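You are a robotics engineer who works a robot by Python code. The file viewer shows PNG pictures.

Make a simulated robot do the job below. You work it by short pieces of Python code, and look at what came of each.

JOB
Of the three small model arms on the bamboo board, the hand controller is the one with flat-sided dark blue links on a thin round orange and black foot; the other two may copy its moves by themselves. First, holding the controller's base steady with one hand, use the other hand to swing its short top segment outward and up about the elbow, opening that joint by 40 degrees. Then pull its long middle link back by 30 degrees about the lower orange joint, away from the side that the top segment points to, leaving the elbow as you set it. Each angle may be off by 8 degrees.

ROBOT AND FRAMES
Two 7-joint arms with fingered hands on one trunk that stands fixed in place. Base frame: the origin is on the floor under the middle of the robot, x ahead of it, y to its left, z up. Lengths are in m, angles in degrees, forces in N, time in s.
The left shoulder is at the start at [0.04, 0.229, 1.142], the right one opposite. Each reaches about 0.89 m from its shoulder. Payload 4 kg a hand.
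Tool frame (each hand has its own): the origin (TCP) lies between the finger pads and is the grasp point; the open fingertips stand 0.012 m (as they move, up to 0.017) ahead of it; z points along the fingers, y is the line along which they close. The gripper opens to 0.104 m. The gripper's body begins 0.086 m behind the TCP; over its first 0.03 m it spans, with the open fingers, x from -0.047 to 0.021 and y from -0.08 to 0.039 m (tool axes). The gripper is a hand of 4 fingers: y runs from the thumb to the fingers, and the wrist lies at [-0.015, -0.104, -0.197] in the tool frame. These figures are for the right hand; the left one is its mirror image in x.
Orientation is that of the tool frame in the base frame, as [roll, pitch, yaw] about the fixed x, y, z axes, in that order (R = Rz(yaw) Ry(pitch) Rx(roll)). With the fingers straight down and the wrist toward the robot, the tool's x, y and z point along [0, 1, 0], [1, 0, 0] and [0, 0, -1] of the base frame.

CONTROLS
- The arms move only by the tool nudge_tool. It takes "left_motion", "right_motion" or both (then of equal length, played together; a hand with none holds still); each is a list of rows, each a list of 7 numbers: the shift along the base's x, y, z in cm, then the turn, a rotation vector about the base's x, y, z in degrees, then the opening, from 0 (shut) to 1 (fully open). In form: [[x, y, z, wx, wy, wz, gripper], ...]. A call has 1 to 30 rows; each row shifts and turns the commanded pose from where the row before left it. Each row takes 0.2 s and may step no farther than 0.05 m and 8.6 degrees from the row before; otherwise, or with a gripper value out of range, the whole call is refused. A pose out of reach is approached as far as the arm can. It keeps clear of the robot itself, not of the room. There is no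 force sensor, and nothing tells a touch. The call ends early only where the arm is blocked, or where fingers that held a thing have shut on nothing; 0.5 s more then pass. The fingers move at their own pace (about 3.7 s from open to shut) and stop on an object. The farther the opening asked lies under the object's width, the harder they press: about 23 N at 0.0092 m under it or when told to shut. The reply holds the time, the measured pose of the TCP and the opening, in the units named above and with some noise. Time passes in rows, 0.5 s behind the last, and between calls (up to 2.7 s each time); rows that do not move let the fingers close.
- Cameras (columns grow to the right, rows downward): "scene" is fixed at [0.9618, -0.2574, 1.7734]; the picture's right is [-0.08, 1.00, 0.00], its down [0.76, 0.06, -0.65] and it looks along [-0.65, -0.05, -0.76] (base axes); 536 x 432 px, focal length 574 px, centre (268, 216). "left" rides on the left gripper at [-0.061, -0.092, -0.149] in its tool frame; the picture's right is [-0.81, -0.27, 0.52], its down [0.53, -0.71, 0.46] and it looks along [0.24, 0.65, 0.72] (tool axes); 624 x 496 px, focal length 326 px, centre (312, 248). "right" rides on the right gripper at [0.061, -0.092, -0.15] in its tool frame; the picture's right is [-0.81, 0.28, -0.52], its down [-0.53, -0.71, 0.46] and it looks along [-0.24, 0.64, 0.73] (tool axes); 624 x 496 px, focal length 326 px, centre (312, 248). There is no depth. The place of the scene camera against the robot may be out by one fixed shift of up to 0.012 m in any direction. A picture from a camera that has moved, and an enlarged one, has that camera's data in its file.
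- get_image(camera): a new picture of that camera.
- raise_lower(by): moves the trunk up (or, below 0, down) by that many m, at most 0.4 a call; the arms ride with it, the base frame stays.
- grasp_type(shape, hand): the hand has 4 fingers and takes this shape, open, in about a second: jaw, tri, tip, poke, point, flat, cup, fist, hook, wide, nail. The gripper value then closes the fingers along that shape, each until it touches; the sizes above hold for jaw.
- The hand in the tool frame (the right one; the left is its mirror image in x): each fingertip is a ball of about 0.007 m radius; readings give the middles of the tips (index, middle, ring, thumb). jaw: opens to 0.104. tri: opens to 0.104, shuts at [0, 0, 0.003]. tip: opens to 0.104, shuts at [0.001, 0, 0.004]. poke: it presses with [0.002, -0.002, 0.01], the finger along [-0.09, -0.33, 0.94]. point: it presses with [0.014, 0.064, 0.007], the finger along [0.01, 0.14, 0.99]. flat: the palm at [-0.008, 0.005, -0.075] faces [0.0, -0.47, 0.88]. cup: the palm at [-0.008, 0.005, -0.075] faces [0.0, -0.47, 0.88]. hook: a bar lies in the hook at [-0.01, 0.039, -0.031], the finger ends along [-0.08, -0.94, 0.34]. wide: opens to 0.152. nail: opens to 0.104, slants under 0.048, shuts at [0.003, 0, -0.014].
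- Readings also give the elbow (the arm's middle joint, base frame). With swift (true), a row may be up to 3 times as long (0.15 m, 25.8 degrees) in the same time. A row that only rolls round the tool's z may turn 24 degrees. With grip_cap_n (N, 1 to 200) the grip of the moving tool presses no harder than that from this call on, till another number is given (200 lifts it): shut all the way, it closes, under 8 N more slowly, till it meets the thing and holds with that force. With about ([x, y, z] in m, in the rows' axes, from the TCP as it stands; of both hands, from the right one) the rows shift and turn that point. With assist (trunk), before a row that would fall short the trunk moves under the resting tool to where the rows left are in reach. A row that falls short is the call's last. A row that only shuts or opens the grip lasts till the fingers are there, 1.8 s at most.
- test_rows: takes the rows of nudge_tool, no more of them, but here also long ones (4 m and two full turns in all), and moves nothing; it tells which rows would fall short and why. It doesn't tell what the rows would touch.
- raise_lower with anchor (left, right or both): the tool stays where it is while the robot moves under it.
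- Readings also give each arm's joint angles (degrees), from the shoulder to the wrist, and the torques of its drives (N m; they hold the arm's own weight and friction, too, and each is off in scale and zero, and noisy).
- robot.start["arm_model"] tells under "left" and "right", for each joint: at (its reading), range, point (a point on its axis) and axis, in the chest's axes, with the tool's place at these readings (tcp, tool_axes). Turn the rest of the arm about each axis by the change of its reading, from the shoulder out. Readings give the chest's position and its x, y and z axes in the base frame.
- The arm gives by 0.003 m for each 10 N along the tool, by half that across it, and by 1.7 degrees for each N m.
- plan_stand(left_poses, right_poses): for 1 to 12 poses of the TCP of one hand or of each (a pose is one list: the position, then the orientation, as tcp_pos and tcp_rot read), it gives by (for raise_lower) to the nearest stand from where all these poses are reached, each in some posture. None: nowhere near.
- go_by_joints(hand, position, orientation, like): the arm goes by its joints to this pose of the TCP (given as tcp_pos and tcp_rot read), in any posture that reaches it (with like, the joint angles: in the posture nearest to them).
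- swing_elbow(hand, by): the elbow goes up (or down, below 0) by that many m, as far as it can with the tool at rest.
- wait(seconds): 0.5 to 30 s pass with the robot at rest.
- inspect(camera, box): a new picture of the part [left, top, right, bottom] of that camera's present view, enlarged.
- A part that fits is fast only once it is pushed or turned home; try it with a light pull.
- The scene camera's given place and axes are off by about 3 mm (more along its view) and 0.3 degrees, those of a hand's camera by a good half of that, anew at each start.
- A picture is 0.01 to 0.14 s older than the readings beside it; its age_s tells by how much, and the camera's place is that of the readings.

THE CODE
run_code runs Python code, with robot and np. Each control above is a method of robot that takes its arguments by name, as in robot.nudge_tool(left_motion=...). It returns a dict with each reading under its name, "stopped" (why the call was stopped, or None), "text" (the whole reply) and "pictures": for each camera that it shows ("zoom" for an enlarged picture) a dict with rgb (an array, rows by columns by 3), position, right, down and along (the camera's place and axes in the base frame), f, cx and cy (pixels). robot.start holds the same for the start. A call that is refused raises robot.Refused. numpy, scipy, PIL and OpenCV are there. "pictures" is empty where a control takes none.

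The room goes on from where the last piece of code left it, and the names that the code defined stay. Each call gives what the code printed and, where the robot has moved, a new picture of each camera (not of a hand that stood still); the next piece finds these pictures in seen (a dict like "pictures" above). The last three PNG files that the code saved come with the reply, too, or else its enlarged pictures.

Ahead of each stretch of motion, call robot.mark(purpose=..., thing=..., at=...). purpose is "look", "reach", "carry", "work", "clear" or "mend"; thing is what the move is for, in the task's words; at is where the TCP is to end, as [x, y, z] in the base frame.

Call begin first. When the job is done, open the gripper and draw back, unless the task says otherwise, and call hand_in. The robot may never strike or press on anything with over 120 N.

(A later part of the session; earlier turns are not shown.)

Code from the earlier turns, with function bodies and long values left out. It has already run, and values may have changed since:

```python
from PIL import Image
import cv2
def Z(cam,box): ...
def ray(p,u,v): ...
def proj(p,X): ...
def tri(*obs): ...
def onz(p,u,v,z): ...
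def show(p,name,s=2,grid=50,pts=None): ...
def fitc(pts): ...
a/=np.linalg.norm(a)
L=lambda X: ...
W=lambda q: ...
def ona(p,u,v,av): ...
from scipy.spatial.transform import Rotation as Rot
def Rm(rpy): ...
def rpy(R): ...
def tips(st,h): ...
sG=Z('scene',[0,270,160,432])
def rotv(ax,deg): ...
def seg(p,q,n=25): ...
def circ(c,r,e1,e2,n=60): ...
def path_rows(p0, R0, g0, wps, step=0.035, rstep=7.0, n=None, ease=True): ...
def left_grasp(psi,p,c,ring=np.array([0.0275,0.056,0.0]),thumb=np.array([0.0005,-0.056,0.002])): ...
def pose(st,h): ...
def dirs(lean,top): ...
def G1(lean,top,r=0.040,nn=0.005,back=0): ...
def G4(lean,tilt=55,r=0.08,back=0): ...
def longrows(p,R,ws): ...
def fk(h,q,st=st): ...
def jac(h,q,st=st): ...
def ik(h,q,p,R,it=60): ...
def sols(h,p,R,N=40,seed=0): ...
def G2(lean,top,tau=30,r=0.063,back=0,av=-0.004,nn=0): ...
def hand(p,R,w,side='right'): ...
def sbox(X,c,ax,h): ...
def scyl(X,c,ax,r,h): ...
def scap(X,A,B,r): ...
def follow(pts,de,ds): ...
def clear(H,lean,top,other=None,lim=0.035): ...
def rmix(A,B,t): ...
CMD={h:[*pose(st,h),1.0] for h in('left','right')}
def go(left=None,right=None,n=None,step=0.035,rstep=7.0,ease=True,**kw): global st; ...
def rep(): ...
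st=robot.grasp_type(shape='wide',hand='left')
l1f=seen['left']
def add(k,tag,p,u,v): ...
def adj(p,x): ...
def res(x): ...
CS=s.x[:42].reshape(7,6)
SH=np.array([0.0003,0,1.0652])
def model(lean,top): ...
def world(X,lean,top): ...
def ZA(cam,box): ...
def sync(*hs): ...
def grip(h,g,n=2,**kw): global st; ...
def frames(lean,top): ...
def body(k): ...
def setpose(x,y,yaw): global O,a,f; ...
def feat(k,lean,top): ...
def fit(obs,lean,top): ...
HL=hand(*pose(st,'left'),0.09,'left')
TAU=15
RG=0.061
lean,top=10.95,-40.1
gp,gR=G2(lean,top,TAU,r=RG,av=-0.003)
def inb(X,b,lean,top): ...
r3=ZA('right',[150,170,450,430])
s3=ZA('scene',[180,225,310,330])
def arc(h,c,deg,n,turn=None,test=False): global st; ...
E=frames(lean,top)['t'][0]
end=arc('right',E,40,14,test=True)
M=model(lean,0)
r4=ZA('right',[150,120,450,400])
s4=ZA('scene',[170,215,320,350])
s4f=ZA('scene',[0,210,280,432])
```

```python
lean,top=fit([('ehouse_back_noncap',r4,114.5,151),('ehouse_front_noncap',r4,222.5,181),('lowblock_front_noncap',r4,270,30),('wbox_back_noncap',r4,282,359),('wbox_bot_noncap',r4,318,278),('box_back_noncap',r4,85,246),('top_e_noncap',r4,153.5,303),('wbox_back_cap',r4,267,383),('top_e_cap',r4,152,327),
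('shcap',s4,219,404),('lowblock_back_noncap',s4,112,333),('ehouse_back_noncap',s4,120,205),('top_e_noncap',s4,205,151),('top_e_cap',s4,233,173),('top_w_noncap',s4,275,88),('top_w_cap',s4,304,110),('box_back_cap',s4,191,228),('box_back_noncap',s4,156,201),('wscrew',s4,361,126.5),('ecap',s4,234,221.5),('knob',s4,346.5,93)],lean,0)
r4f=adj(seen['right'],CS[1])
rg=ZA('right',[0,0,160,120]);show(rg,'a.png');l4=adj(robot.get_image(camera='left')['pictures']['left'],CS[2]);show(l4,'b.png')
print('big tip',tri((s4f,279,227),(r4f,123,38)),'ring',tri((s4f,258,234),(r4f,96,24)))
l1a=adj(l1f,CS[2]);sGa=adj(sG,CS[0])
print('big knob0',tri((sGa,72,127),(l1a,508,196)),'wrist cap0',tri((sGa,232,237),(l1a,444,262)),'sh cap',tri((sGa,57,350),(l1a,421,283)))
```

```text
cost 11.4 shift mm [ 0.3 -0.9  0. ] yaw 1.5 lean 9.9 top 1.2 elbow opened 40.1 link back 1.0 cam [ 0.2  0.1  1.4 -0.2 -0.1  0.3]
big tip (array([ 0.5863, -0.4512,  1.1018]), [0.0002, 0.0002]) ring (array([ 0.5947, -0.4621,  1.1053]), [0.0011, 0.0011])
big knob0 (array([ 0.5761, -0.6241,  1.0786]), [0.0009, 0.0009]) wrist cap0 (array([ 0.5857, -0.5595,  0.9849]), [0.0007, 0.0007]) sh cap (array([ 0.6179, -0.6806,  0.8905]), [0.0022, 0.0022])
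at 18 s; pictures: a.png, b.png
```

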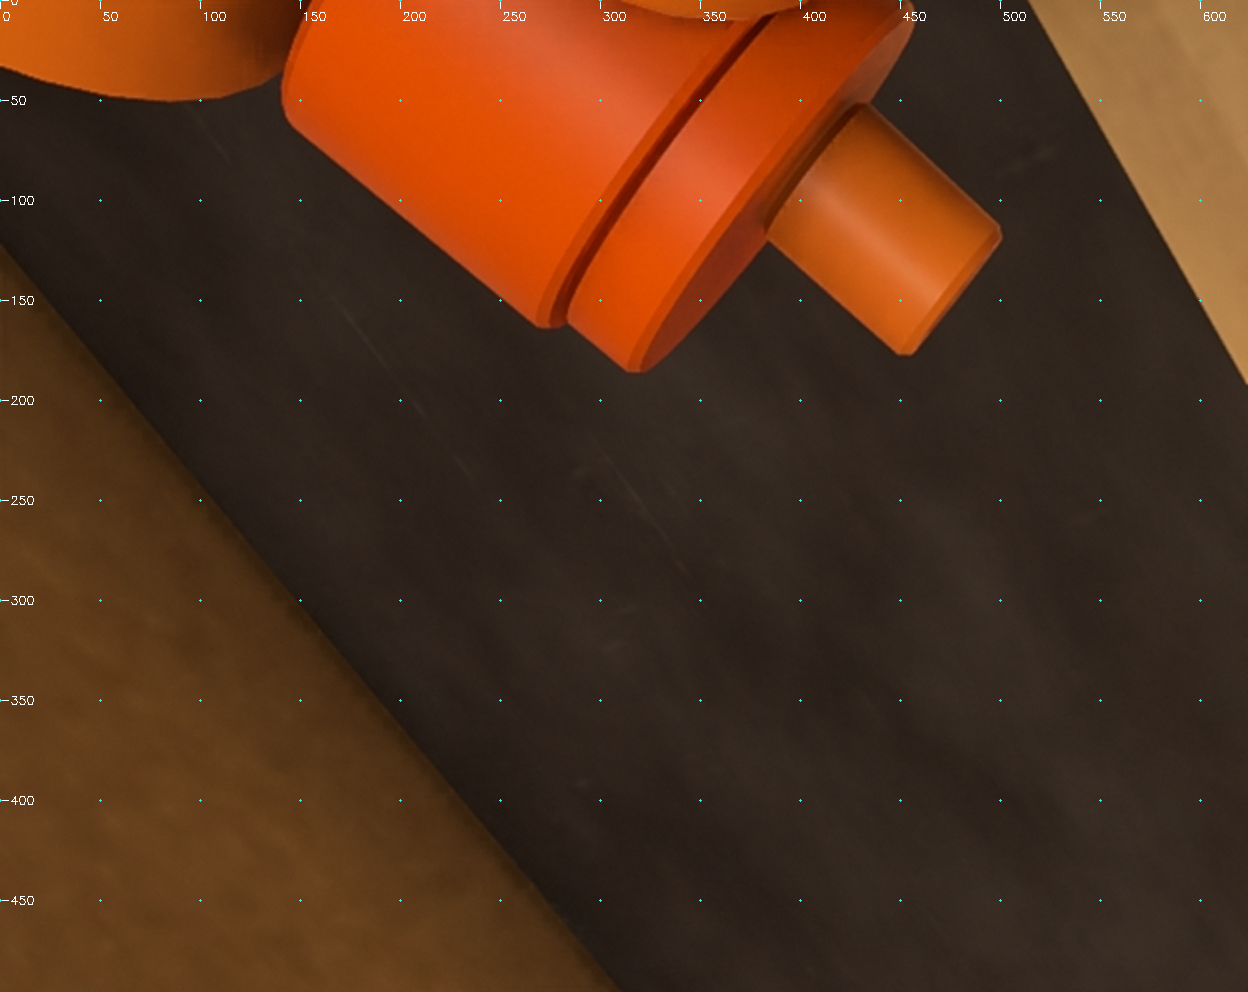

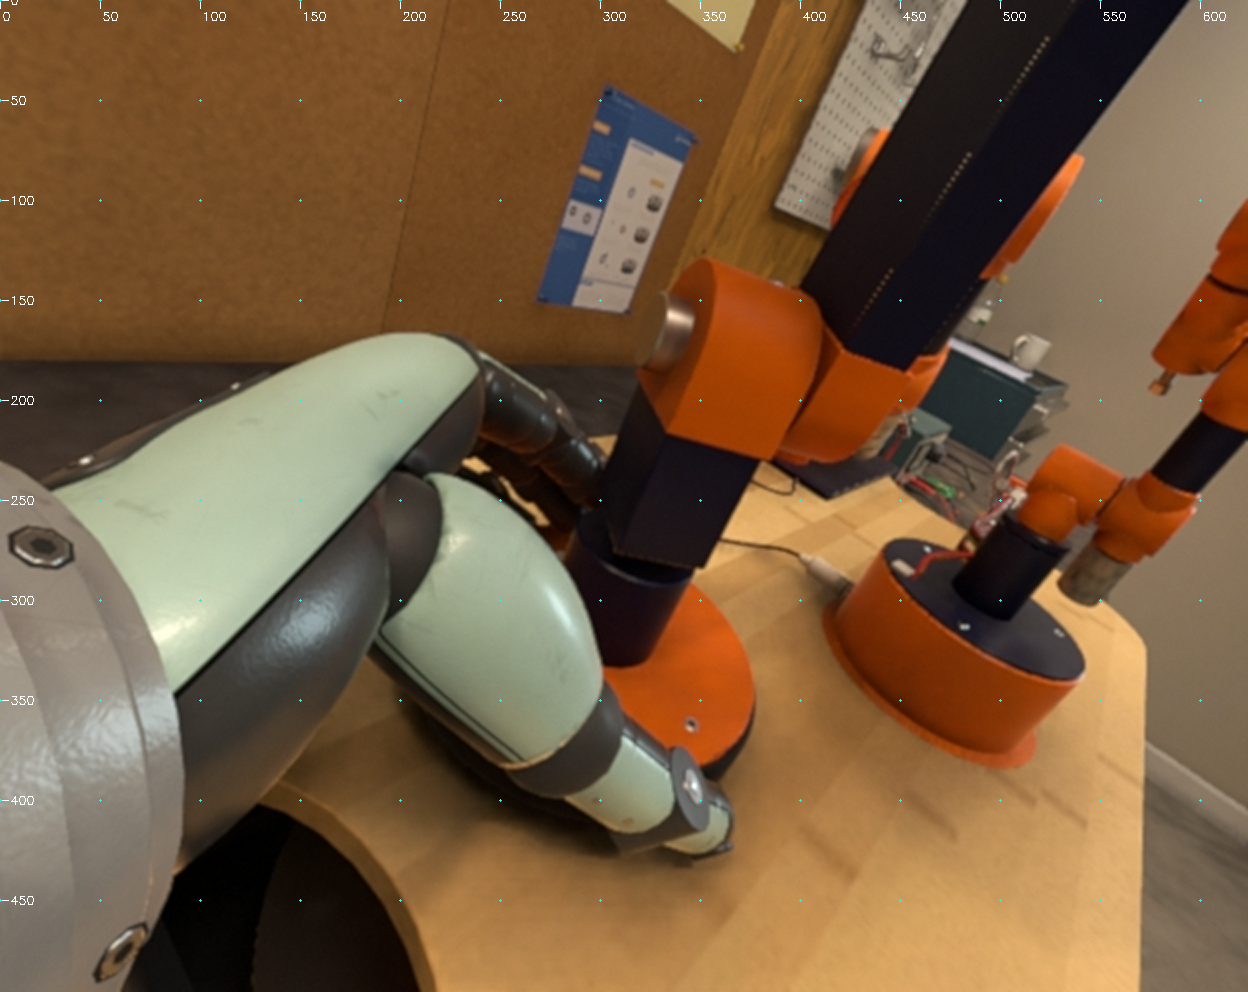

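```python
print('big knob0',tri((sGa,72,127),(l1a,512,96)),'\nwrist cap0',tri((sGa,232,237),(l1a,445,164)),'\nsh cap',tri((sGa,57,350),(l1a,423,183)))
def onx(p,u,v,x):
    o,d=ray(p,u,v);return o+d*(x-o[0])/d[0]
print('small tips',onx(s4f,267,57,0.495),onx(s4f,257,68,0.505),'wrist',onx(s4f,265,104,0.51),'elbow',onx(s4f,255,122,0.508),'sh',onx(s4f,252,166,0.517))
for x in(0.585,0.595):print('big el',onx(s4f,92,238,x),'wr',onx(s4f,203,236,x),'end',onx(s4f,250,234,x))
print('el face',onx(s4f,91,263,0.615))
show(l1a,'a.png')
```

```text
big knob0 (array([ 0.6257, -0.5755,  1.1716]), [0.0007, 0.0007]) 
wrist cap0 (array([ 0.6341, -0.52  ,  1.0881]), [0.0002, 0.0002]) 
sh cap (array([ 0.6764, -0.6071,  1.0449]), [0.0031, 0.0031])
small tips [ 0.495  -0.4676  1.1749] [ 0.505  -0.4724  1.1747] wrist [ 0.51   -0.4718  1.1396] elbow [ 0.508  -0.4844  1.1133] sh [ 0.517  -0.493   1.0674]
big el [ 0.585  -0.5956  1.0641] wr [ 0.585  -0.5101  1.0789] end [ 0.585  -0.4746  1.0867]
big el [ 0.595  -0.5865  1.083 ] wr [ 0.595  -0.5033  1.0975] end [ 0.595  -0.4688  1.105 ]
el face [ 0.615  -0.58    1.0847]
at 18 s; pictures: a.png
```

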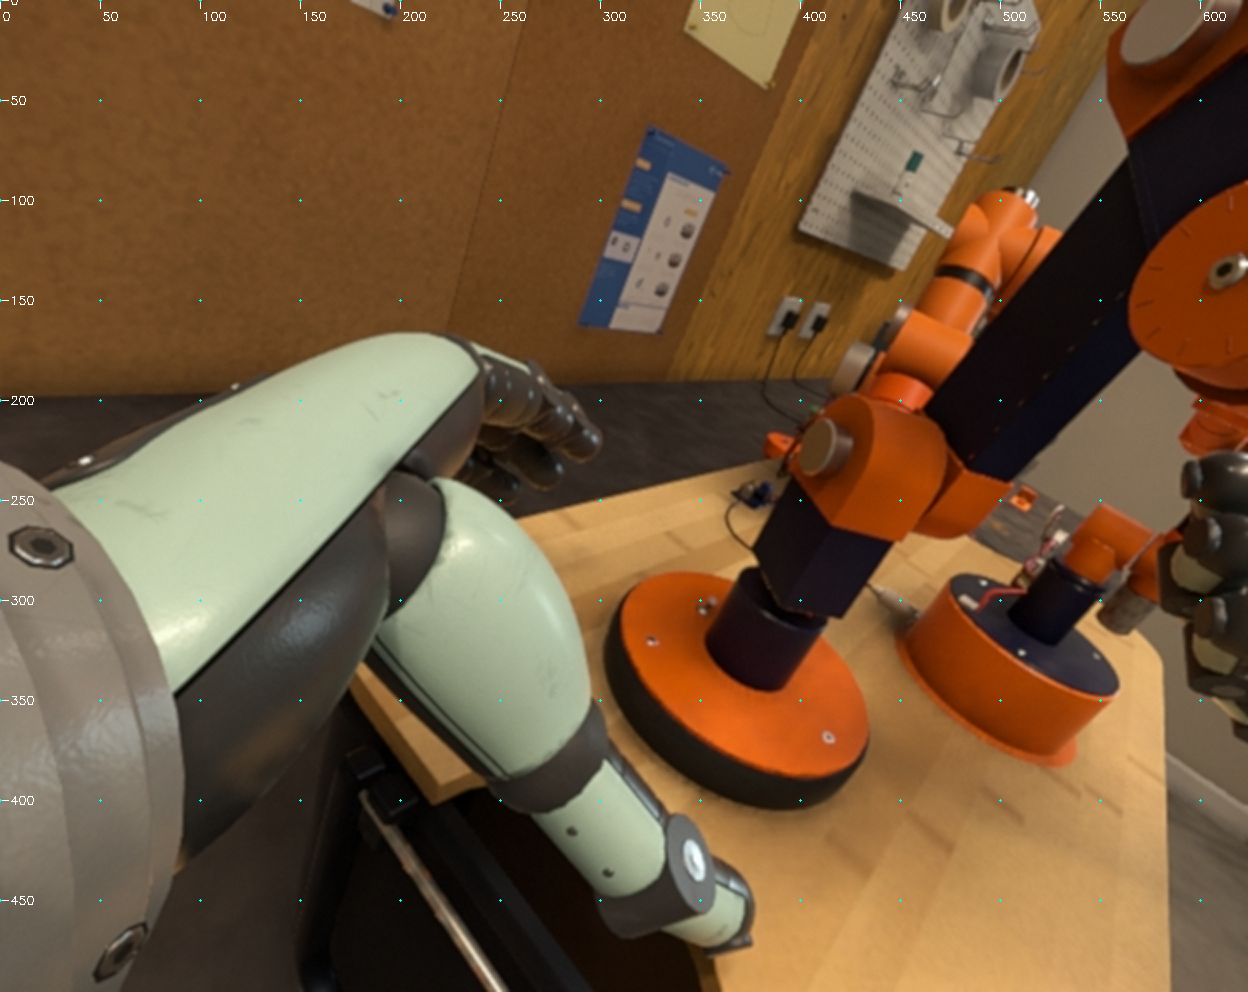

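```python
bB=np.array([0.954,0.3,0]);bS=np.array([0.98,-0.2,0])
def onp(p,u,v,b,c):
    o,d=ray(p,u,v);return o+d*(c-o@b)/(d@b)
BS=np.array([0.639,-0.619,1.045]);BE=onp(s4f,92,238,bB,0.424);BW=onp(s4f,203,238,bB,0.424);BC=onp(s4f,258,234,bB,0.424);BT=np.array([0.5863,-0.4512,1.1018])
print(BE,BW,BC)
capsB=[(BE,BW,0.02),(BW,BW+0.7*(BC-BW),0.02),(BC,BT,0.007),(BW-0.022*bB,BW+0.6*(BC-BW)-0.02*bB,0.02),(BE-0.045*bB,BE,0.026)]
SS=np.array([0.503,-0.49,1.06]);capsS=[(SS,np.array([0.49,-0.483,1.113]),0.022),(np.array([0.495,-0.483,1.113]),np.array([0.497,-0.469,1.142]),0.018),(np.array([0.497,-0.469,1.142]),np.array([0.499,-0.47,1.165]),0.014)]
world_old=world
def world(X,lean,top):
    D={k:v for k,v in world_old(X,lean,top).items() if k[:2] not in('fs','fb')}
    for nm,caps,s,b in(('fb',capsB,BS,bB),('fs',capsS,SS,bS)):
        ds=[]
        for lag in(0,8):
            Q=rotv(b,max(0,9.9-lean-lag));ds+=[scap(X,s+Q@(A-s),s+Q@(B-s),r) for A,B,r in caps]
        D[nm]=np.min(ds,0)
    return D
def hand(p,R,w,side='right'):
    y=w/2+0.0075;S=[]
    def cap(A,B,r,nm):
        for q in np.linspace(A,B,6):S.append((q,r,nm))
    for nm,xt,xm,bu in(('idx',0.006,0.011,0),('mid',-0.011,-0.012,0.008),('ring',-0.028,-0.035,0.002)):
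        T=[xt,y,0.003];D=[0.8*xt+0.2*xm,0.8*y+0.011+0.5*bu,-0.013];Pp=[0.5*(xt+xm),0.45*y+0.024+bu,-0.038];Mc=[xm,0.02,-0.078]
        cap(T,D,0.0078,nm+'T');cap(D,Pp,0.0095,nm);cap(Pp,Mc,0.011,nm);cap(Mc,[xm*0.8-0.003,-0.035,-0.125],0.015,'palm')
    cap([0,-y,0.003],[0,-0.6*y-0.012,-0.04],0.009,'thT');cap([0,-0.6*y-0.012,-0.048],[0.003,-0.03,-0.08],0.016,'thumb')
    cap([-0.013,-0.045,-0.13],[-0.015,-0.104,-0.197],0.038,'wrist');cap([0.061,-0.092,-0.15],[0.065,-0.1,-0.16],0.022,'cam');cap([0.061,-0.092,-0.15],[0,-0.06,-0.14],0.008,'rod')
    sg=np.array([1 if side=='right' else -1,1,1])
    return np.array([p+R@(s[0]*sg) for s in S]),np.array([s[1] for s in S]),[s[2] for s in S]
def drawhand(p,H,name,s=2):
    im=cv2.resize(np.ascontiguousarray(p['rgb']),None,fx=s,fy=s)
    for X,r in zip(H[0],H[1]):
        q=proj(p,X)[0];cv2.circle(im,(int(q[0]*s),int(q[1]*s)),int(s*p['f']*r/((X-p['position'])@p['along'])),(0,255,255),1)
    Image.fromarray(im).save(name)
drawhand(ZA('scene',[110,100,330,290]),hand(*pose(st,'right'),0.029),'a.png')
def G4(lean,tilt=55,r=0.08,back=0,av=-0.0235,dev=0):
    m,mn,d,n=dirs(lean,0);t=np.radians(tilt)
    z=np.cos(t)*a-np.sin(t)*m;R=rotv(a,-dev)@np.c_[np.cross(-mn,z),-mn,z]
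    return W(SH)+r*m+av*a-(0.003+back)*R[:,2],R
for tilt in(48,55,62):
  for r in(0.08,0.088):
    print('tilt',tilt,r)
    for l,w in((10,0.048),(0,0.03),(-10,0.03),(-19,0.03),(-19,0.048)):print('  ',l,clear(hand(*G4(l,tilt,r),w),l,11-l,HL,0.05))
```

```text
[ 0.6214 -0.5626  1.133 ] [ 0.6015 -0.4995  1.1068] [ 0.5908 -0.4654  1.0981]
tilt 48 0.08
   10 mid:7(thT) low:41(ringT) eh:11(thT) top:15(idxT) wcyl:45(thT) fb:46(ring) fs:9(palm)
   0 col:46(ringT) mid:-1(thT) low:39(ringT) eh:5(thT) top:9(idxT) wcyl:49(thT) fb:31(ring) fs:8(palm)
   -10 col:45(ringT) mid:-1(thT) low:39(ringT) eh:5(thT) top:9(idxT) wcyl:49(thT) fb:15(ring) fs:20(palm)
   -19 col:43(ringT) mid:-2(thT) low:39(ringT) eh:5(thT) top:9(idxT) wcyl:49(thT) fb:13(mid) fs:32(palm)
   -19 col:46(ringT) mid:7(thT) low:41(ringT) eh:11(thT) top:15(idxT) wcyl:45(thT) fb:11(mid) fs:32(palm)
tilt 48 0.088
   10 mid:7(thT) low:48(ringT) eh:8(thT) top:10(thT) wcyl:40(thT) fs:14(palm)
   0 mid:-1(thT) low:47(ringT) eh:2(thT) top:5(idxT) wcyl:45(thT) fb:36(ring) fs:14(palm)
   -10 mid:-1(thT) low:47(ringT) eh:2(thT) top:5(idxT) wcyl:45(thT) fb:17(ring) fs:25(palm)
   -19 col:50(ringT) mid:-2(thT) low:47(ringT) eh:2(thT) top:5(idxT) wcyl:45(thT) fb:12(mid) fs:37(palm)
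   -19 mid:7(thT) low:48(ringT) eh:8(thT) top:10(thT) wcyl:40(thT) fb:10(mid) fs:37(palm)
tilt 55 0.08
   10 mid:7(thT) low:44(ringT) eh:9(thT) top:14(thT) wcyl:44(thT) fb:48(ringT) fs:19(palm)
   0 col:50(ringT) mid:-1(thT) low:42(ringT) eh:3(thT) top:9(idxT) wcyl:48(thT) fb:35(ring) fs:19(palm)
   -10 col:48(ringT) mid:-2(thT) low:42(ringT) eh:3(thT) top:9(idxT) wcyl:48(thT) fb:16(ring) fs:31(palm)
   -19 col:47(ringT) mid:-2(thT) low:42(ringT) eh:3(thT) top:9(idxT) wcyl:48(thT) fb:15(ring) fs:44(palm)
   -19 col:49(ringT) mid:7(thT) low:44(ringT) eh:9(thT) top:14(thT) wcyl:44(thT) fb:12(ring) fs:44(palm)
tilt 55 0.088
   10 mid:7(thT) eh:7(thT) top:10(thT) wcyl:40(thT) fs:24(palm)
   0 mid:-1(thT) low:50(ringT) eh:1(thT) top:5(idxT) wcyl:45(thT) fb:39(ring) fs:23(palm)
   -10 mid:-2(thT) low:50(ringT) eh:1(thT) top:5(idxT) wcyl:45(thT) fb:20(ring) fs:36(palm)
   -19 mid:-2(thT) low:50(ringT) eh:1(thT) top:5(idxT) wcyl:45(thT) fb:12(ring) fs:49(palm)
   -19 mid:7(thT) eh:7(thT) top:10(thT) wcyl:40(thT) fb:9(ring) fs:49(palm)
tilt 62 0.08
   10 mid:7(thT) low:47(ringT) eh:6(thumb) top:12(thT) wcyl:42(thT) fb:49(ringT) fs:29(palm)
   0 mid:-1(thT) low:45(ringT) eh:2(thT) top:9(idxT) wcyl:45(thumb) fb:37(ring) fs:29(palm)
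   -10 mid:-2(thT) low:45(ringT) eh:2(thT) top:9(idxT) wcyl:45(thumb) fb:19(ring) fs:42(palm)
   -19 mid:-2(thT) low:45(ringT) eh:2(thT) top:9(idxT) wcyl:45(thumb) fb:13(ring)
   -19 mid:7(thT) low:47(ringT) eh:6(thumb) top:12(thT) wcyl:42(thT) fb:11(ring)
tilt 62 0.088
   10 mid:7(thT) eh:6(thT) top:9(thT) wcyl:39(thT) fs:35(palm)
   0 mid:-1(thT) eh:-1(thT) top:5(idxT) wcyl:43(thT) fb:41(ring) fs:34(palm)
   -10 mid:-2(thT) eh:-1(thT) top:5(idxT) wcyl:43(thT) fb:23(ring) fs:47(palm)
   -19 mid:-1(thT) eh:-1(thT) top:5(idxT) wcyl:43(thT) fb:11(ring)
   -19 mid:7(thT) eh:6(thT) top:9(thT) wcyl:39(thT) fb:8(ring)
at 18 s; pictures: a.png
```

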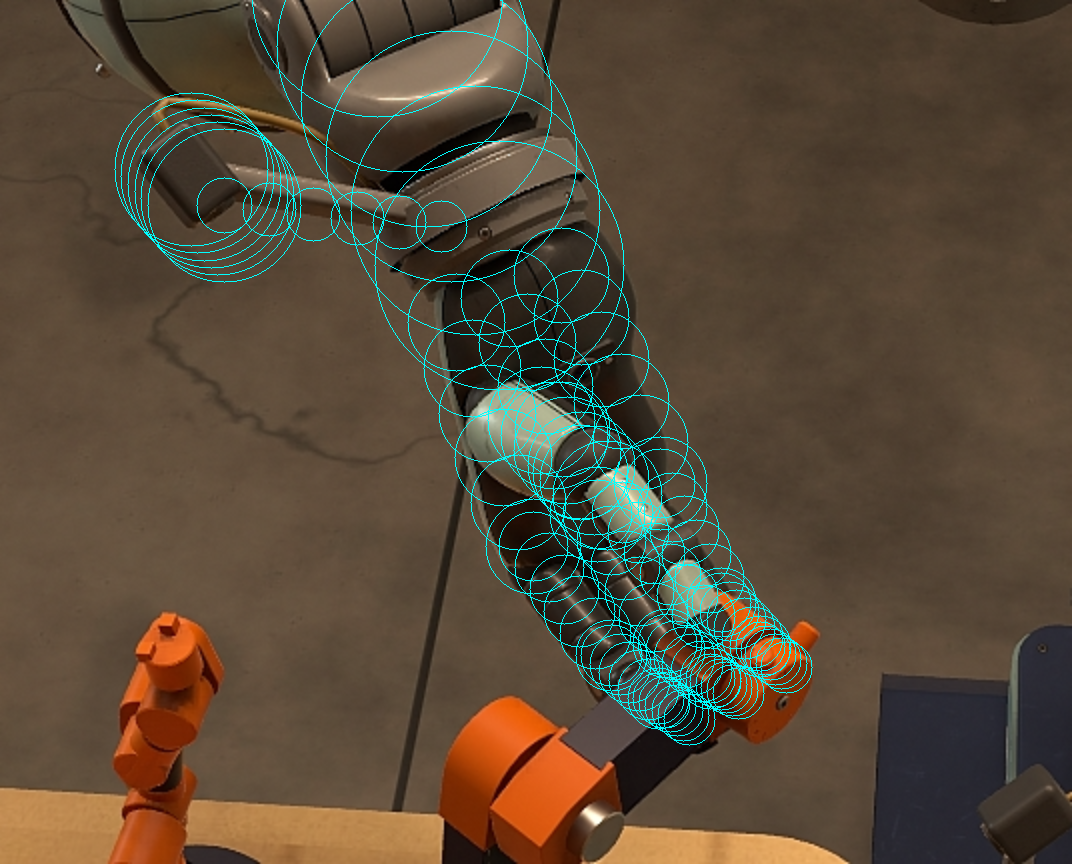

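```python
for tilt,dev in((55,8),(58,8),(58,11)):
    print('tilt',tilt,dev)
    for l,w,b in((10,0.05,0.04),(10,0.05,0.02),(10,0.05,0),(0,0.03,0),(-10,0.03,0),(-19,0.03,0),(-19,0.046,0),(-19,0.046,0.02),(-19,0.046,0.04),(-19,0.046,0.06),(-19,0.046,0.09)):print('  ',l,w,b,clear(hand(*G4(l,tilt,0.077,dev=dev,back=b),w),l,11-l,HL,0.04))
TILT,DEV,RM=57,8,0.077
g4p,g4R=G4(lean,TILT,RM,dev=DEV)
p0,R0_=pose(st,'right')
def LW(fv,av,z):return W([fv,av,z])
print(L(p0),L(g4p),np.degrees(Rot.from_matrix(g4R@R0_.T).magnitude()))
gO=0.05/0.104
wps=[(p0-0.03*R0_[:,2],rmix(R0_,g4R,0.03),gO),(LW(0.068,-0.062,1.186),rmix(R0_,g4R,0.40),gO),(LW(0.042,-0.066,1.188),rmix(R0_,g4R,0.80),gO),(LW(0.025,-0.056,1.172),g4R,gO)]
rows,pp,RRs=path_rows(p0,R0_,gO,wps,step=0.015,rstep=7)
for p_,R_ in zip(pp,RRs):print(L(p_),clear(hand(p_,R_.as_matrix(),0.05),lean,top,HL,0.04))
print(robot.test_rows(right_motion=rows)['text'])
```

```text
tilt 55 8
   10 0.05 0.04 mid:14(idxT) eh:6(idxT) top:23(idxT) fs:27(ring)
   10 0.05 0.02 mid:7(idxT) eh:7(idx) top:16(idxT) fs:25(ring)
   10 0.05 0 mid:8(thT) eh:7(idx) top:15(idxT) fs:20(palm)
   0 0.03 0 mid:-2(thT) eh:2(idx) top:8(idxT) fb:37(ring) fs:18(palm)
   -10 0.03 0 mid:-2(thT) eh:2(idx) top:8(idxT) fb:19(ring) fs:30(palm)
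   -19 0.03 0 mid:-2(thT) eh:2(idx) top:8(idxT) fb:18(ring)
   -19 0.046 0 mid:6(thT) eh:6(idx) top:13(idxT) fb:15(ring)
   -19 0.046 0.02 mid:5(idxT) eh:5(idxT) top:15(idxT) fb:7(ring)
   -19 0.046 0.04 mid:13(idxT) eh:5(idxT) top:23(idxT) fb:11(ring)
   -19 0.046 0.06 mid:31(thT) eh:16(idxT) top:34(idxT) fb:14(ring)
   -19 0.046 0.09 fb:26(ring)
tilt 58 8
   10 0.05 0.04 mid:14(idxT) eh:5(idxT) top:21(idxT) fs:31(ring)
   10 0.05 0.02 mid:7(idxT) eh:6(idx) top:15(idxT) fs:29(ring)
   10 0.05 0 mid:8(thT) eh:6(idx) top:15(idxT) fs:24(palm)
   0 0.03 0 mid:-2(thT) eh:2(idx) top:8(idxT) fb:37(ring) fs:22(palm)
   -10 0.03 0 mid:-2(thT) eh:2(idx) top:8(idxT) fb:21(ring) fs:34(palm)
   -19 0.03 0 mid:-2(thT) eh:2(idx) top:8(idxT) fb:17(ring)
   -19 0.046 0 mid:6(thT) eh:6(idx) top:13(idxT) fb:14(ring)
   -19 0.046 0.02 mid:5(idxT) eh:5(idx) top:14(idxT) fb:7(ring)
   -19 0.046 0.04 mid:13(idxT) eh:3(idxT) top:21(idxT) fb:11(ring)
   -19 0.046 0.06 mid:30(thT) eh:15(idxT) top:32(idxT) fb:15(ring)
   -19 0.046 0.09 eh:39(idxT) fb:27(ring)
tilt 58 11
   10 0.05 0.04 mid:14(idxT) eh:3(idxT) top:21(idxT) fs:32(ring)
   10 0.05 0.02 mid:5(idxT) eh:5(idx) top:14(idxT) fs:30(ring)
   10 0.05 0 mid:8(thT) eh:5(idx) top:14(idxT) fs:25(palm)
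   0 0.03 0 mid:-2(thT) eh:-0(idx) top:7(idxT) fb:38(ring) fs:22(palm)
   -10 0.03 0 mid:-2(thT) eh:-0(idx) top:7(idxT) fb:22(ring) fs:35(palm)
   -19 0.03 0 mid:-2(thT) eh:-0(idx) top:7(idxT) fb:18(ring)
   -19 0.046 0 mid:6(thT) eh:4(idx) top:12(idxT) fb:15(ring)
   -19 0.046 0.02 mid:3(idxT) eh:3(idx) top:13(idxT) fb:9(ring)
   -19 0.046 0.04 mid:13(idxT) eh:2(idxT) top:20(idxT) fb:13(ring)
   -19 0.046 0.06 mid:30(thT) eh:14(idxT) top:32(idxT) fb:18(ring)
   -19 0.046 0.09 eh:39(idxT) fb:31(ring)
[ 0.083  -0.006   1.1806] [ 0.0144 -0.0251  1.1434] 123.34634708193096
[ 0.083  -0.006   1.1806] mid:39(idxT) top:7(idxT) wcyl:11(midT) knobs:12(thT)
[ 0.0849 -0.0116  1.1806] mid:40(idxT) top:7(idxT) wcyl:14(midT) knobs:16(thT)
[ 0.0891 -0.0228  1.1806] top:10(idxT) wcyl:24(midT) knobs:25(thT)
[ 0.0909 -0.0346  1.1806] top:17(thT) wcyl:34(thT) knobs:36(thT)
[ 0.0868 -0.04    1.1808] mid:39(idxT) eh:39(idxT) top:20(thT) wcyl:37(thT) knobs:39(thT)
[ 0.083  -0.0448  1.1815] mid:34(idxT) eh:34(idxT) top:22(thT) wcyl:40(thT)
[ 0.0794 -0.0493  1.1825] mid:31(idxT) eh:31(idxT) top:24(thT)
[ 0.076  -0.0533  1.1836] mid:29(idxT) eh:28(idxT) top:26(thT)
[ 0.0729 -0.0568  1.1847] mid:29(idxT) eh:28(idxT) top:28(thT)
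[ 0.0701 -0.0599  1.1855] mid:29(idxT) eh:28(idxT) top:29(thT) fs:37(idx)
[ 0.0675 -0.0625  1.1861] mid:31(idxT) eh:29(idxT) top:31(thT) fs:32(idx)
[ 0.0646 -0.0646  1.1865] mid:32(idxT) eh:30(idxT) top:32(thT) fs:29(mid)
[ 0.0612 -0.0662  1.1869] mid:34(idxT) eh:31(idxT) top:33(thT) fs:22(mid)
[ 0.0575 -0.0673  1.1872] mid:35(idxT) eh:32(idxT) top:34(thT) fs:17(mid)
[ 0.0537 -0.0678  1.1875] mid:35(idxT) eh:31(idxT) top:35(thT) fs:15(mid)
[ 0.0497 -0.0678  1.1878] mid:35(idxT) eh:30(idxT) top:36(thT) fs:15(ring)
[ 0.0459 -0.0672  1.1879] mid:34(idxT) eh:28(idxT) top:36(thT) fs:12(ring)
[ 0.0423 -0.0661  1.188 ] mid:33(idxT) eh:26(idxT) top:36(thT) fs:12(ring)
[ 0.0384 -0.0643  1.1865] mid:31(idxT) eh:23(idxT) top:36(thT) fs:14(ring)
[ 0.0337 -0.0618  1.1822] mid:26(idxT) eh:19(idxT) top:36(thT) fs:16(ring)
[ 0.0294 -0.0591  1.1772] mid:22(idxT) eh:15(idxT) top:35(thT) fs:18(ring)
[ 0.0265 -0.0571  1.1737] mid:18(idxT) eh:12(idxT) top:32(idxT) fs:20(ring)
[ 0.025 -0.056  1.172] mid:17(idxT) eh:11(idxT) top:31(idxT) fs:21(ring)
every row is in reach
right fingertips at the last pose, as now bent (base frame): [[0.539, -0.395, 1.177], [0.532, -0.406, 1.168], [0.52, -0.417, 1.162], [0.503, -0.373, 1.162]]
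at 18 s; pictures: scene
```

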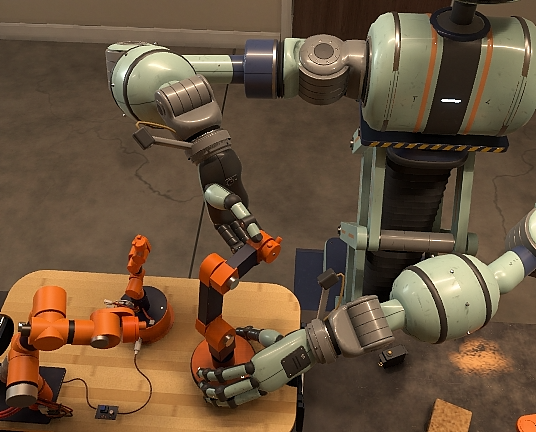

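```python
TILT,DEV,RM=57,6,0.077
g4p,g4R=G4(lean,TILT,RM,dev=DEV)
wps=[(p0-0.027*R0_[:,2],rmix(R0_,g4R,0.03),gO),(LW(0.076,-0.050,1.190),rmix(R0_,g4R,0.40),gO),(LW(0.048,-0.056,1.194),rmix(R0_,g4R,0.80),gO),(LW(0.023,-0.052,1.172),g4R,gO)]
rows,pp,RRs=path_rows(p0,R0_,gO,wps,step=0.013,rstep=7.8)
print(len(rows),max(np.linalg.norm(r[3:6]) for r in rows))
for p_,R_ in zip(pp,RRs):print(L(p_),clear(hand(p_,R_.as_matrix(),0.05),lean,top,HL,0.04))
for p_ in np.linspace(wps[-1][0],g4p,6):print(L(p_),clear(hand(p_,g4R,0.05),lean,top,HL,0.04))
print(robot.test_rows(right_motion=rows)['text'])
```

```text
20 7.587289389880923
[ 0.083  -0.006   1.1806] mid:39(idxT) top:7(idxT) wcyl:11(midT) knobs:12(thT)
[ 0.0847 -0.011   1.1806] mid:40(idxT) top:7(idxT) wcyl:14(midT) knobs:16(thT)
[ 0.0882 -0.0208  1.1806] top:9(idxT) wcyl:22(midT) knobs:24(thT)
[ 0.0902 -0.0314  1.1806] top:15(thT) wcyl:31(thT) knobs:33(thT)
[ 0.0872 -0.0355  1.181 ] mid:38(idxT) eh:39(idxT) top:16(thT) wcyl:33(thT) knobs:35(thT)
[ 0.0847 -0.0389  1.1824] mid:33(idxT) eh:33(idxT) top:18(thT) wcyl:35(thT) knobs:37(thT)
[ 0.0824 -0.0419  1.1844] mid:29(idxT) eh:28(idxT) top:19(thT) wcyl:36(thT) knobs:38(thT)
[ 0.0803 -0.0445  1.1866] mid:26(idxT) eh:24(idxT) top:20(thT) wcyl:38(thT) knobs:40(thT)
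[ 0.0783 -0.0471  1.1885] mid:24(idxT) eh:21(idxT) top:22(thT) wcyl:39(thT)
[ 0.0762 -0.0498  1.1899] mid:23(idxT) eh:20(idxT) top:22(thT)
[ 0.0736 -0.0522  1.1908] mid:24(idxT) eh:19(idxT) top:23(thT)
[ 0.0701 -0.0538  1.1917] mid:24(idxT) eh:19(idxT) top:23(thT) fs:36(mid)
[ 0.066  -0.0549  1.1925] mid:26(idxT) eh:19(idxT) top:23(thT) fs:31(mid)
[ 0.0613 -0.0554  1.1932] mid:27(idxT) eh:19(idxT) top:24(thT) fs:29(mid)
[ 0.0562 -0.0557  1.1937] mid:28(idxT) eh:18(idxT) top:24(thT) fs:26(ring)
[ 0.0508 -0.0559  1.194 ] mid:29(idxT) eh:16(idxT) top:26(thT) fs:23(ring)
[ 0.045  -0.056   1.1932] mid:29(idxT) eh:15(idxT) top:27(thT) fs:23(ring)
[ 0.0377 -0.055   1.1876] mid:24(idxT) eh:12(idxT) top:28(thT) fs:22(ring)
[ 0.0306 -0.0536  1.1802] mid:19(idxT) eh:10(idxT) top:29(thT) fs:22(ring)
[ 0.0255 -0.0526  1.1747] mid:16(idxT) eh:9(idxT) top:28(idxT) fs:22(ring)
[ 0.023 -0.052  1.172] mid:15(idxT) eh:9(idxT) top:28(idxT) fs:23(ring)
[ 0.023 -0.052  1.172] mid:15(idxT) eh:9(idxT) top:28(idxT) fs:23(ring)
[ 0.0213 -0.0466  1.1663] mid:10(idxT) eh:7(idxT) top:23(idxT) fs:23(ring)
[ 0.0195 -0.0413  1.1606] mid:7(idxT) eh:8(idxT) top:20(idxT) fs:23(ring)
[ 0.0178 -0.0359  1.1549] mid:8(idxT) eh:8(idx) top:17(idxT) fs:24(ring)
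[ 0.016  -0.0305  1.1492] mid:8(idxT) eh:8(idx) top:15(idxT) fs:22(palm)
[ 0.0143 -0.0251  1.1435] mid:8(thT) eh:8(idx) top:15(idxT) fs:22(palm)
every row is in reach
right fingertips at the last pose, as now bent (base frame): [[0.543, -0.393, 1.176], [0.536, -0.404, 1.167], [0.524, -0.415, 1.161], [0.507, -0.371, 1.163]]
at 18 s; pictures: scene
```

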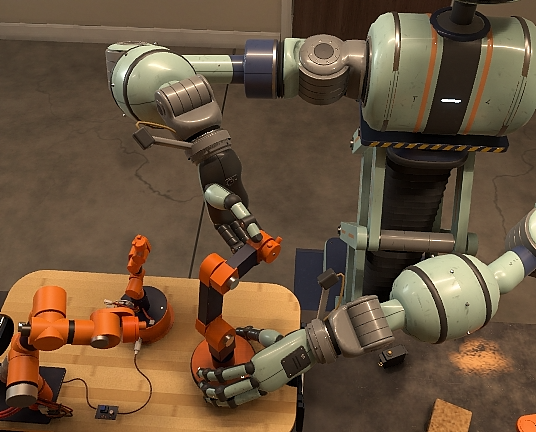

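```python
robot.mark(purpose='clear',thing="the controller's short top segment",at=[float(x) for x in wps[0][0]])
grip('right',gO,n=1)
assert st['right_opening']>0.043
robot.mark(purpose='reach',thing="the controller's long middle link",at=[float(x) for x in g4p])
sync('right')
go(right=wps,step=0.013,rstep=7.8,n=21)
M=model(lean,top)
r5=ZA('right',[200,200,460,480]);s5=ZA('scene',[140,215,310,350])
show(r5,'a.png',pts=np.vstack([M,tips(st,'right')]));show(s5,'b.png',pts=np.vstack([M,tips(st,'right')]))
```

```text
t 19.0 stopped None chest [0.0155, -0.0005, 1.1415]
left [ 0.5645 -0.3609  0.9866] err mm [-0.9 -0.7 -0.5] deg [-0.2  0.  -0.2] open 0.0844
   q [77.7, -12.3, -84.8, 53.8, 94.7, -16.6, 40.1] tq [18.97, -2.84, 5.98, 1.94, 0.03, 0.44, 0.14] elbow [0.3651, 0.1274, 1.0739]
   tips [[-0.0054, 0.0445, 0.0043], [0.0098, 0.0509, 0.003], [0.0272, 0.0565, 0.0007], [0.0, -0.0518, 0.003]]
right [ 0.5013 -0.3104  1.1809] err mm [0.  1.1 1.8] deg [ 0.4 -0.4  0.1] open 0.0485
   q [73.6, 88.4, -45.4, 122.8, -73.8, 59.9, -0.8] tq [7.63, 4.66, 7.13, -1.61, 0.01, -0.62, 0.07] elbow [0.0765, -0.5747, 1.1562]
   tips [[0.0061, 0.0322, 0.0031], [-0.0114, 0.0325, 0.0037], [-0.0265, 0.033, -0.0007], [0.0003, -0.0331, 0.0037]]
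t 23.6 stopped None chest [0.0155, -0.0004, 1.1415]
left [ 0.5645 -0.3609  0.9867] err mm [-0.9 -0.7 -0.4] deg [-0.2  0.  -0.2] open 0.0844
   q [77.7, -12.3, -84.8, 53.8, 94.7, -16.6, 40.1] tq [18.44, -3.22, 6.46, 1.45, 0.08, 0.39, 0.08] elbow [0.3651, 0.1274, 1.0739]
   tips [[-0.0054, 0.0445, 0.0043], [0.0098, 0.0509, 0.003], [0.0272, 0.0565, 0.0007], [0.0, -0.0518, 0.003]]
right [ 0.5228 -0.3838  1.1708] err mm [ 1.1 -0.3 -1.2] deg [ 0.2  0.1 -0. ] open 0.0489
   q [74.8, 84.2, -43.3, 125.2, -118.2, 73.6, -95.8] tq [8.32, 4.87, 6.94, -1.65, -0.71, -0.56, 0.09] elbow [0.1004, -0.5663, 1.1481]
   tips [[0.0061, 0.0322, 0.0031], [-0.0114, 0.0325, 0.0037], [-0.0265, 0.033, -0.0007], [0.0003, -0.0331, 0.0037]]
at 24 s; pictures: scene, right, a.png, b.png
```

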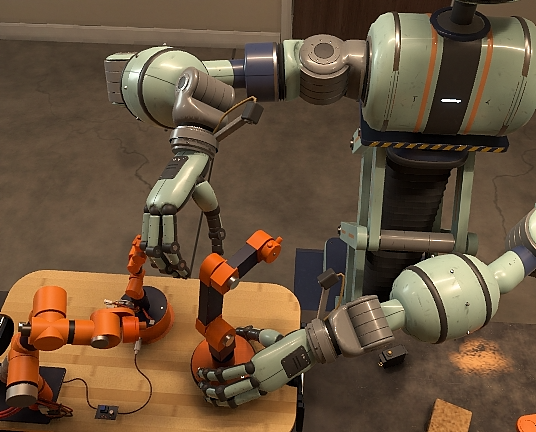

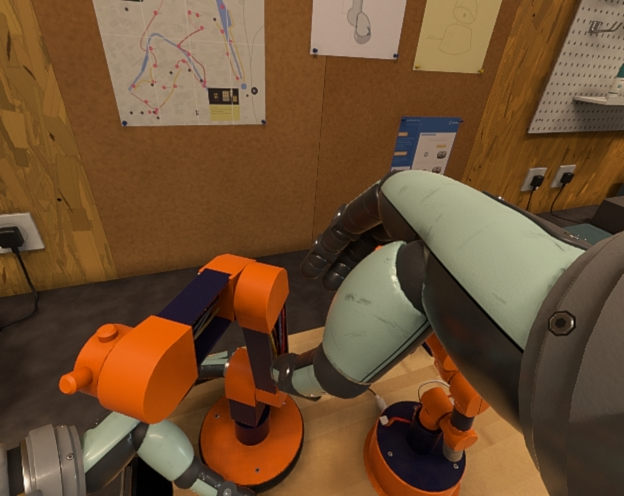

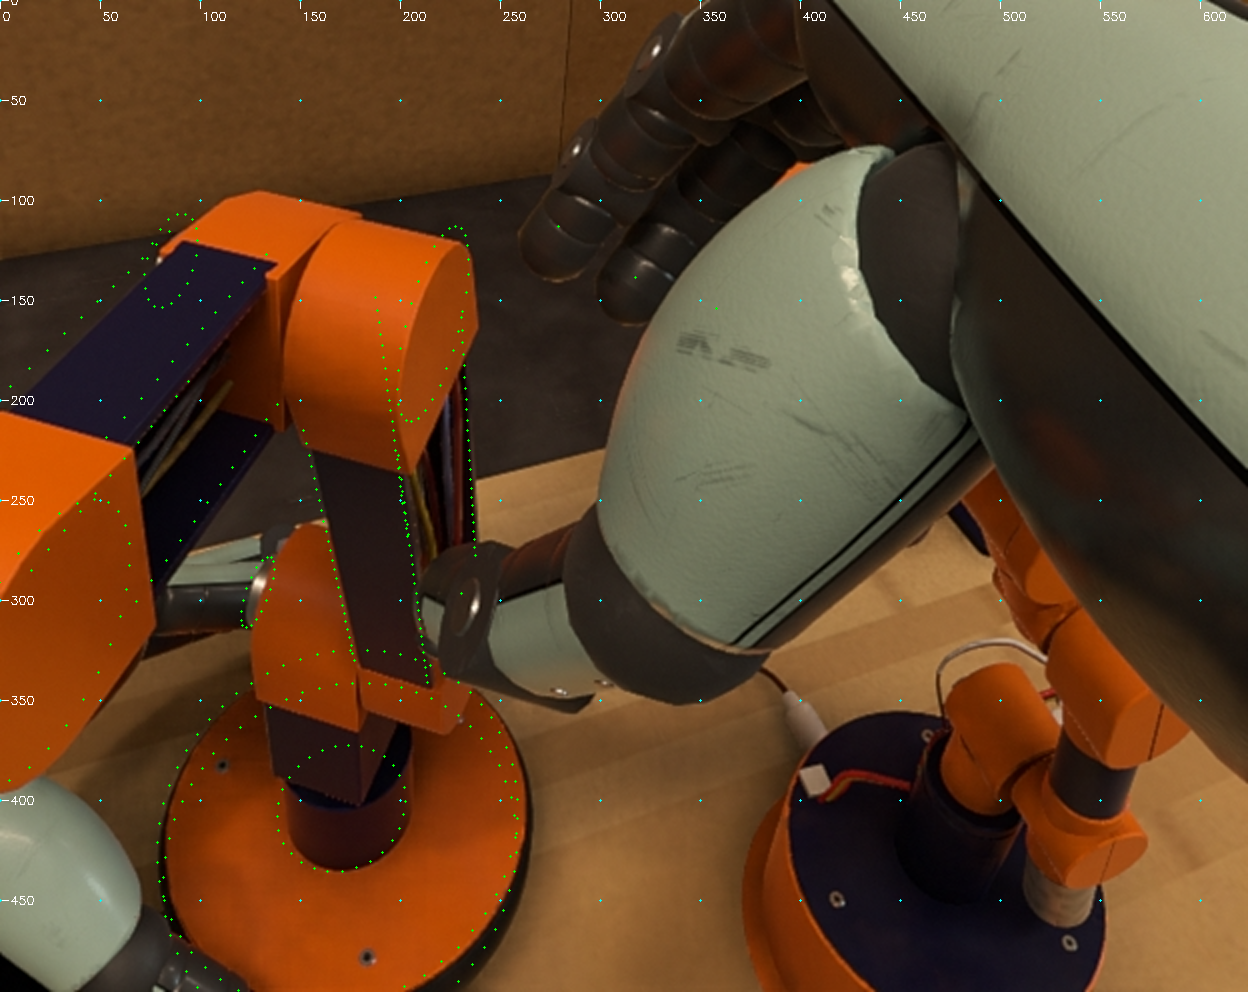

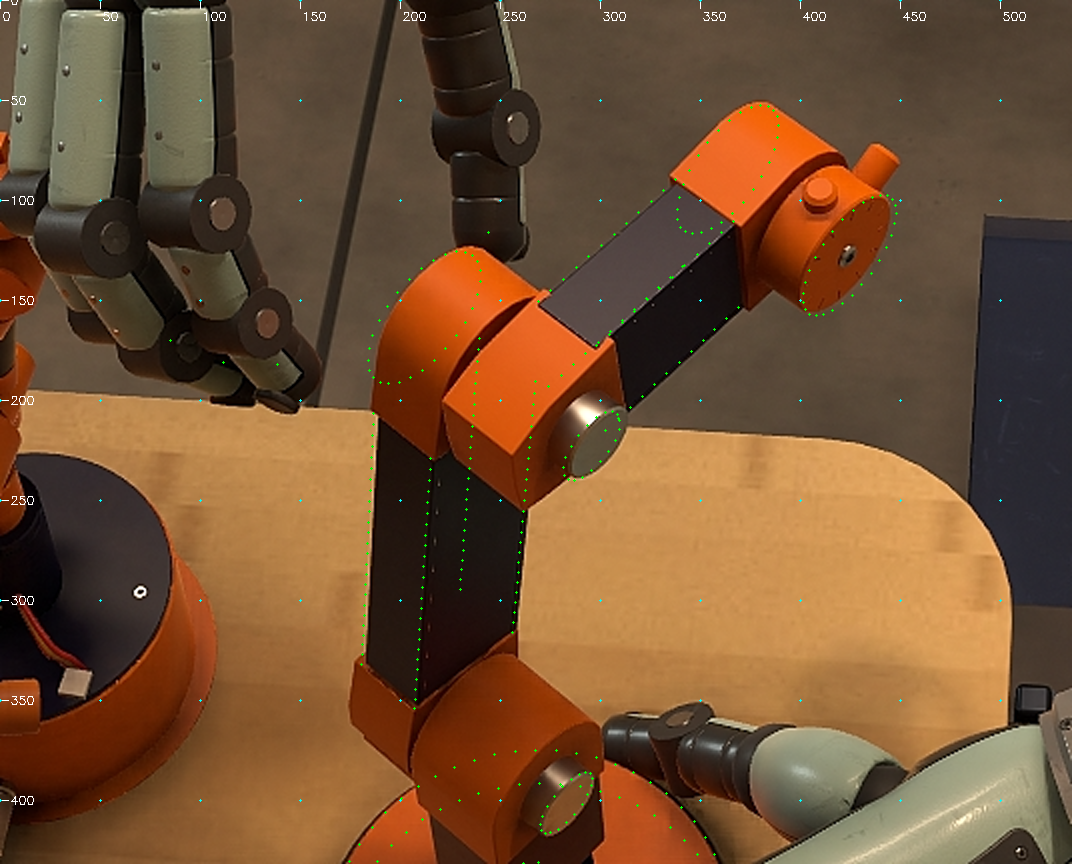

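```python
lean,top=fit([('ehouse_front_noncap',r5,206,237),('wbox_back_noncap',r5,67,223),('wbox_bot_noncap',r5,78,313),('box_back_noncap',r5,181,107),('top_e_noncap',r5,139,132),('top_e_cap',r5,91,120),('screw3',r5,183.5,478.5),('screw2',r5,111,382.5),
('shcap',s5,284.5,401),('lowblock_back_noncap',s5,177,329),('ehouse_back_noncap',s5,186,204),('top_e_noncap',s5,270,152),('top_e_cap',s5,297,174),('top_w_noncap',s5,339,91),('top_w_cap',s5,368,112),('box_back_cap',s5,256,227),('box_back_noncap',s5,221,201),('wscrew',s5,423,127.5),('ecap',s5,298.5,221),('knob',s5,409.5,95.5)],lean,top)
g4p,g4R=G4(lean,TILT,RM,dev=DEV,av=-0.023)
sync('right')
go(right=[(g4p,g4R,gO)],step=0.009)
print(inb(tips(st,'right'),'m',lean,top))
M=model(lean,top)
r6=ZA('right',[170,180,430,440]);s6=ZA('scene',[140,215,310,350])
show(r6,'a.png',pts=np.vstack([M,tips(st,'right')]));show(s6,'b.png',pts=np.vstack([M,tips(st,'right')]))
```

```text
cost 15.1 shift mm [ 0.2 -1.9  0. ] yaw 1.4 lean 10.3 top 0.8 elbow opened 40.1 link back 0.6 cam [ 0.   0.8  1.7 -0.  -0.8  0.8]
t 24.8 stopped None chest [0.0147, -0.0001, 1.1451]
left [ 0.5644 -0.3609  0.9866] err mm [-1.  -0.7 -0.5] deg [-0.4 -0.  -0.2] open 0.0844
   q [77.2, -12.4, -84.7, 53.7, 94.8, -16.5, 39.5] tq [18.76, -2.64, 5.85, 1.68, 0.0, 0.37, 0.11] elbow [0.3619, 0.1283, 1.0736]
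   tips [[-0.0054, 0.0445, 0.0043], [0.0098, 0.0509, 0.003], [0.0272, 0.0565, 0.0007], [0.0, -0.0518, 0.003]]
right [ 0.5427 -0.368   1.1415] err mm [-2.  -0.5 -1.9] deg [-0.2  0.2  0.1] open 0.0489
   q [72.2, 81.1, -46.6, 125.9, -125.3, 72.1, -91.8] tq [9.13, 4.21, 7.71, -1.02, -0.8, -0.48, 0.14] elbow [0.1163, -0.5665, 1.144]
   tips [[0.0061, 0.0322, 0.0031], [-0.0114, 0.0325, 0.0037], [-0.0265, 0.033, -0.0007], [0.0003, -0.0331, 0.0037]]
[[-0.0301 -0.0193  0.0819]
 [-0.0314 -0.0337  0.072 ]
 [-0.0324 -0.0487  0.0676]
 [ 0.0345 -0.024   0.0715]]
at 25 s; pictures: scene, right, a.png, b.png
```

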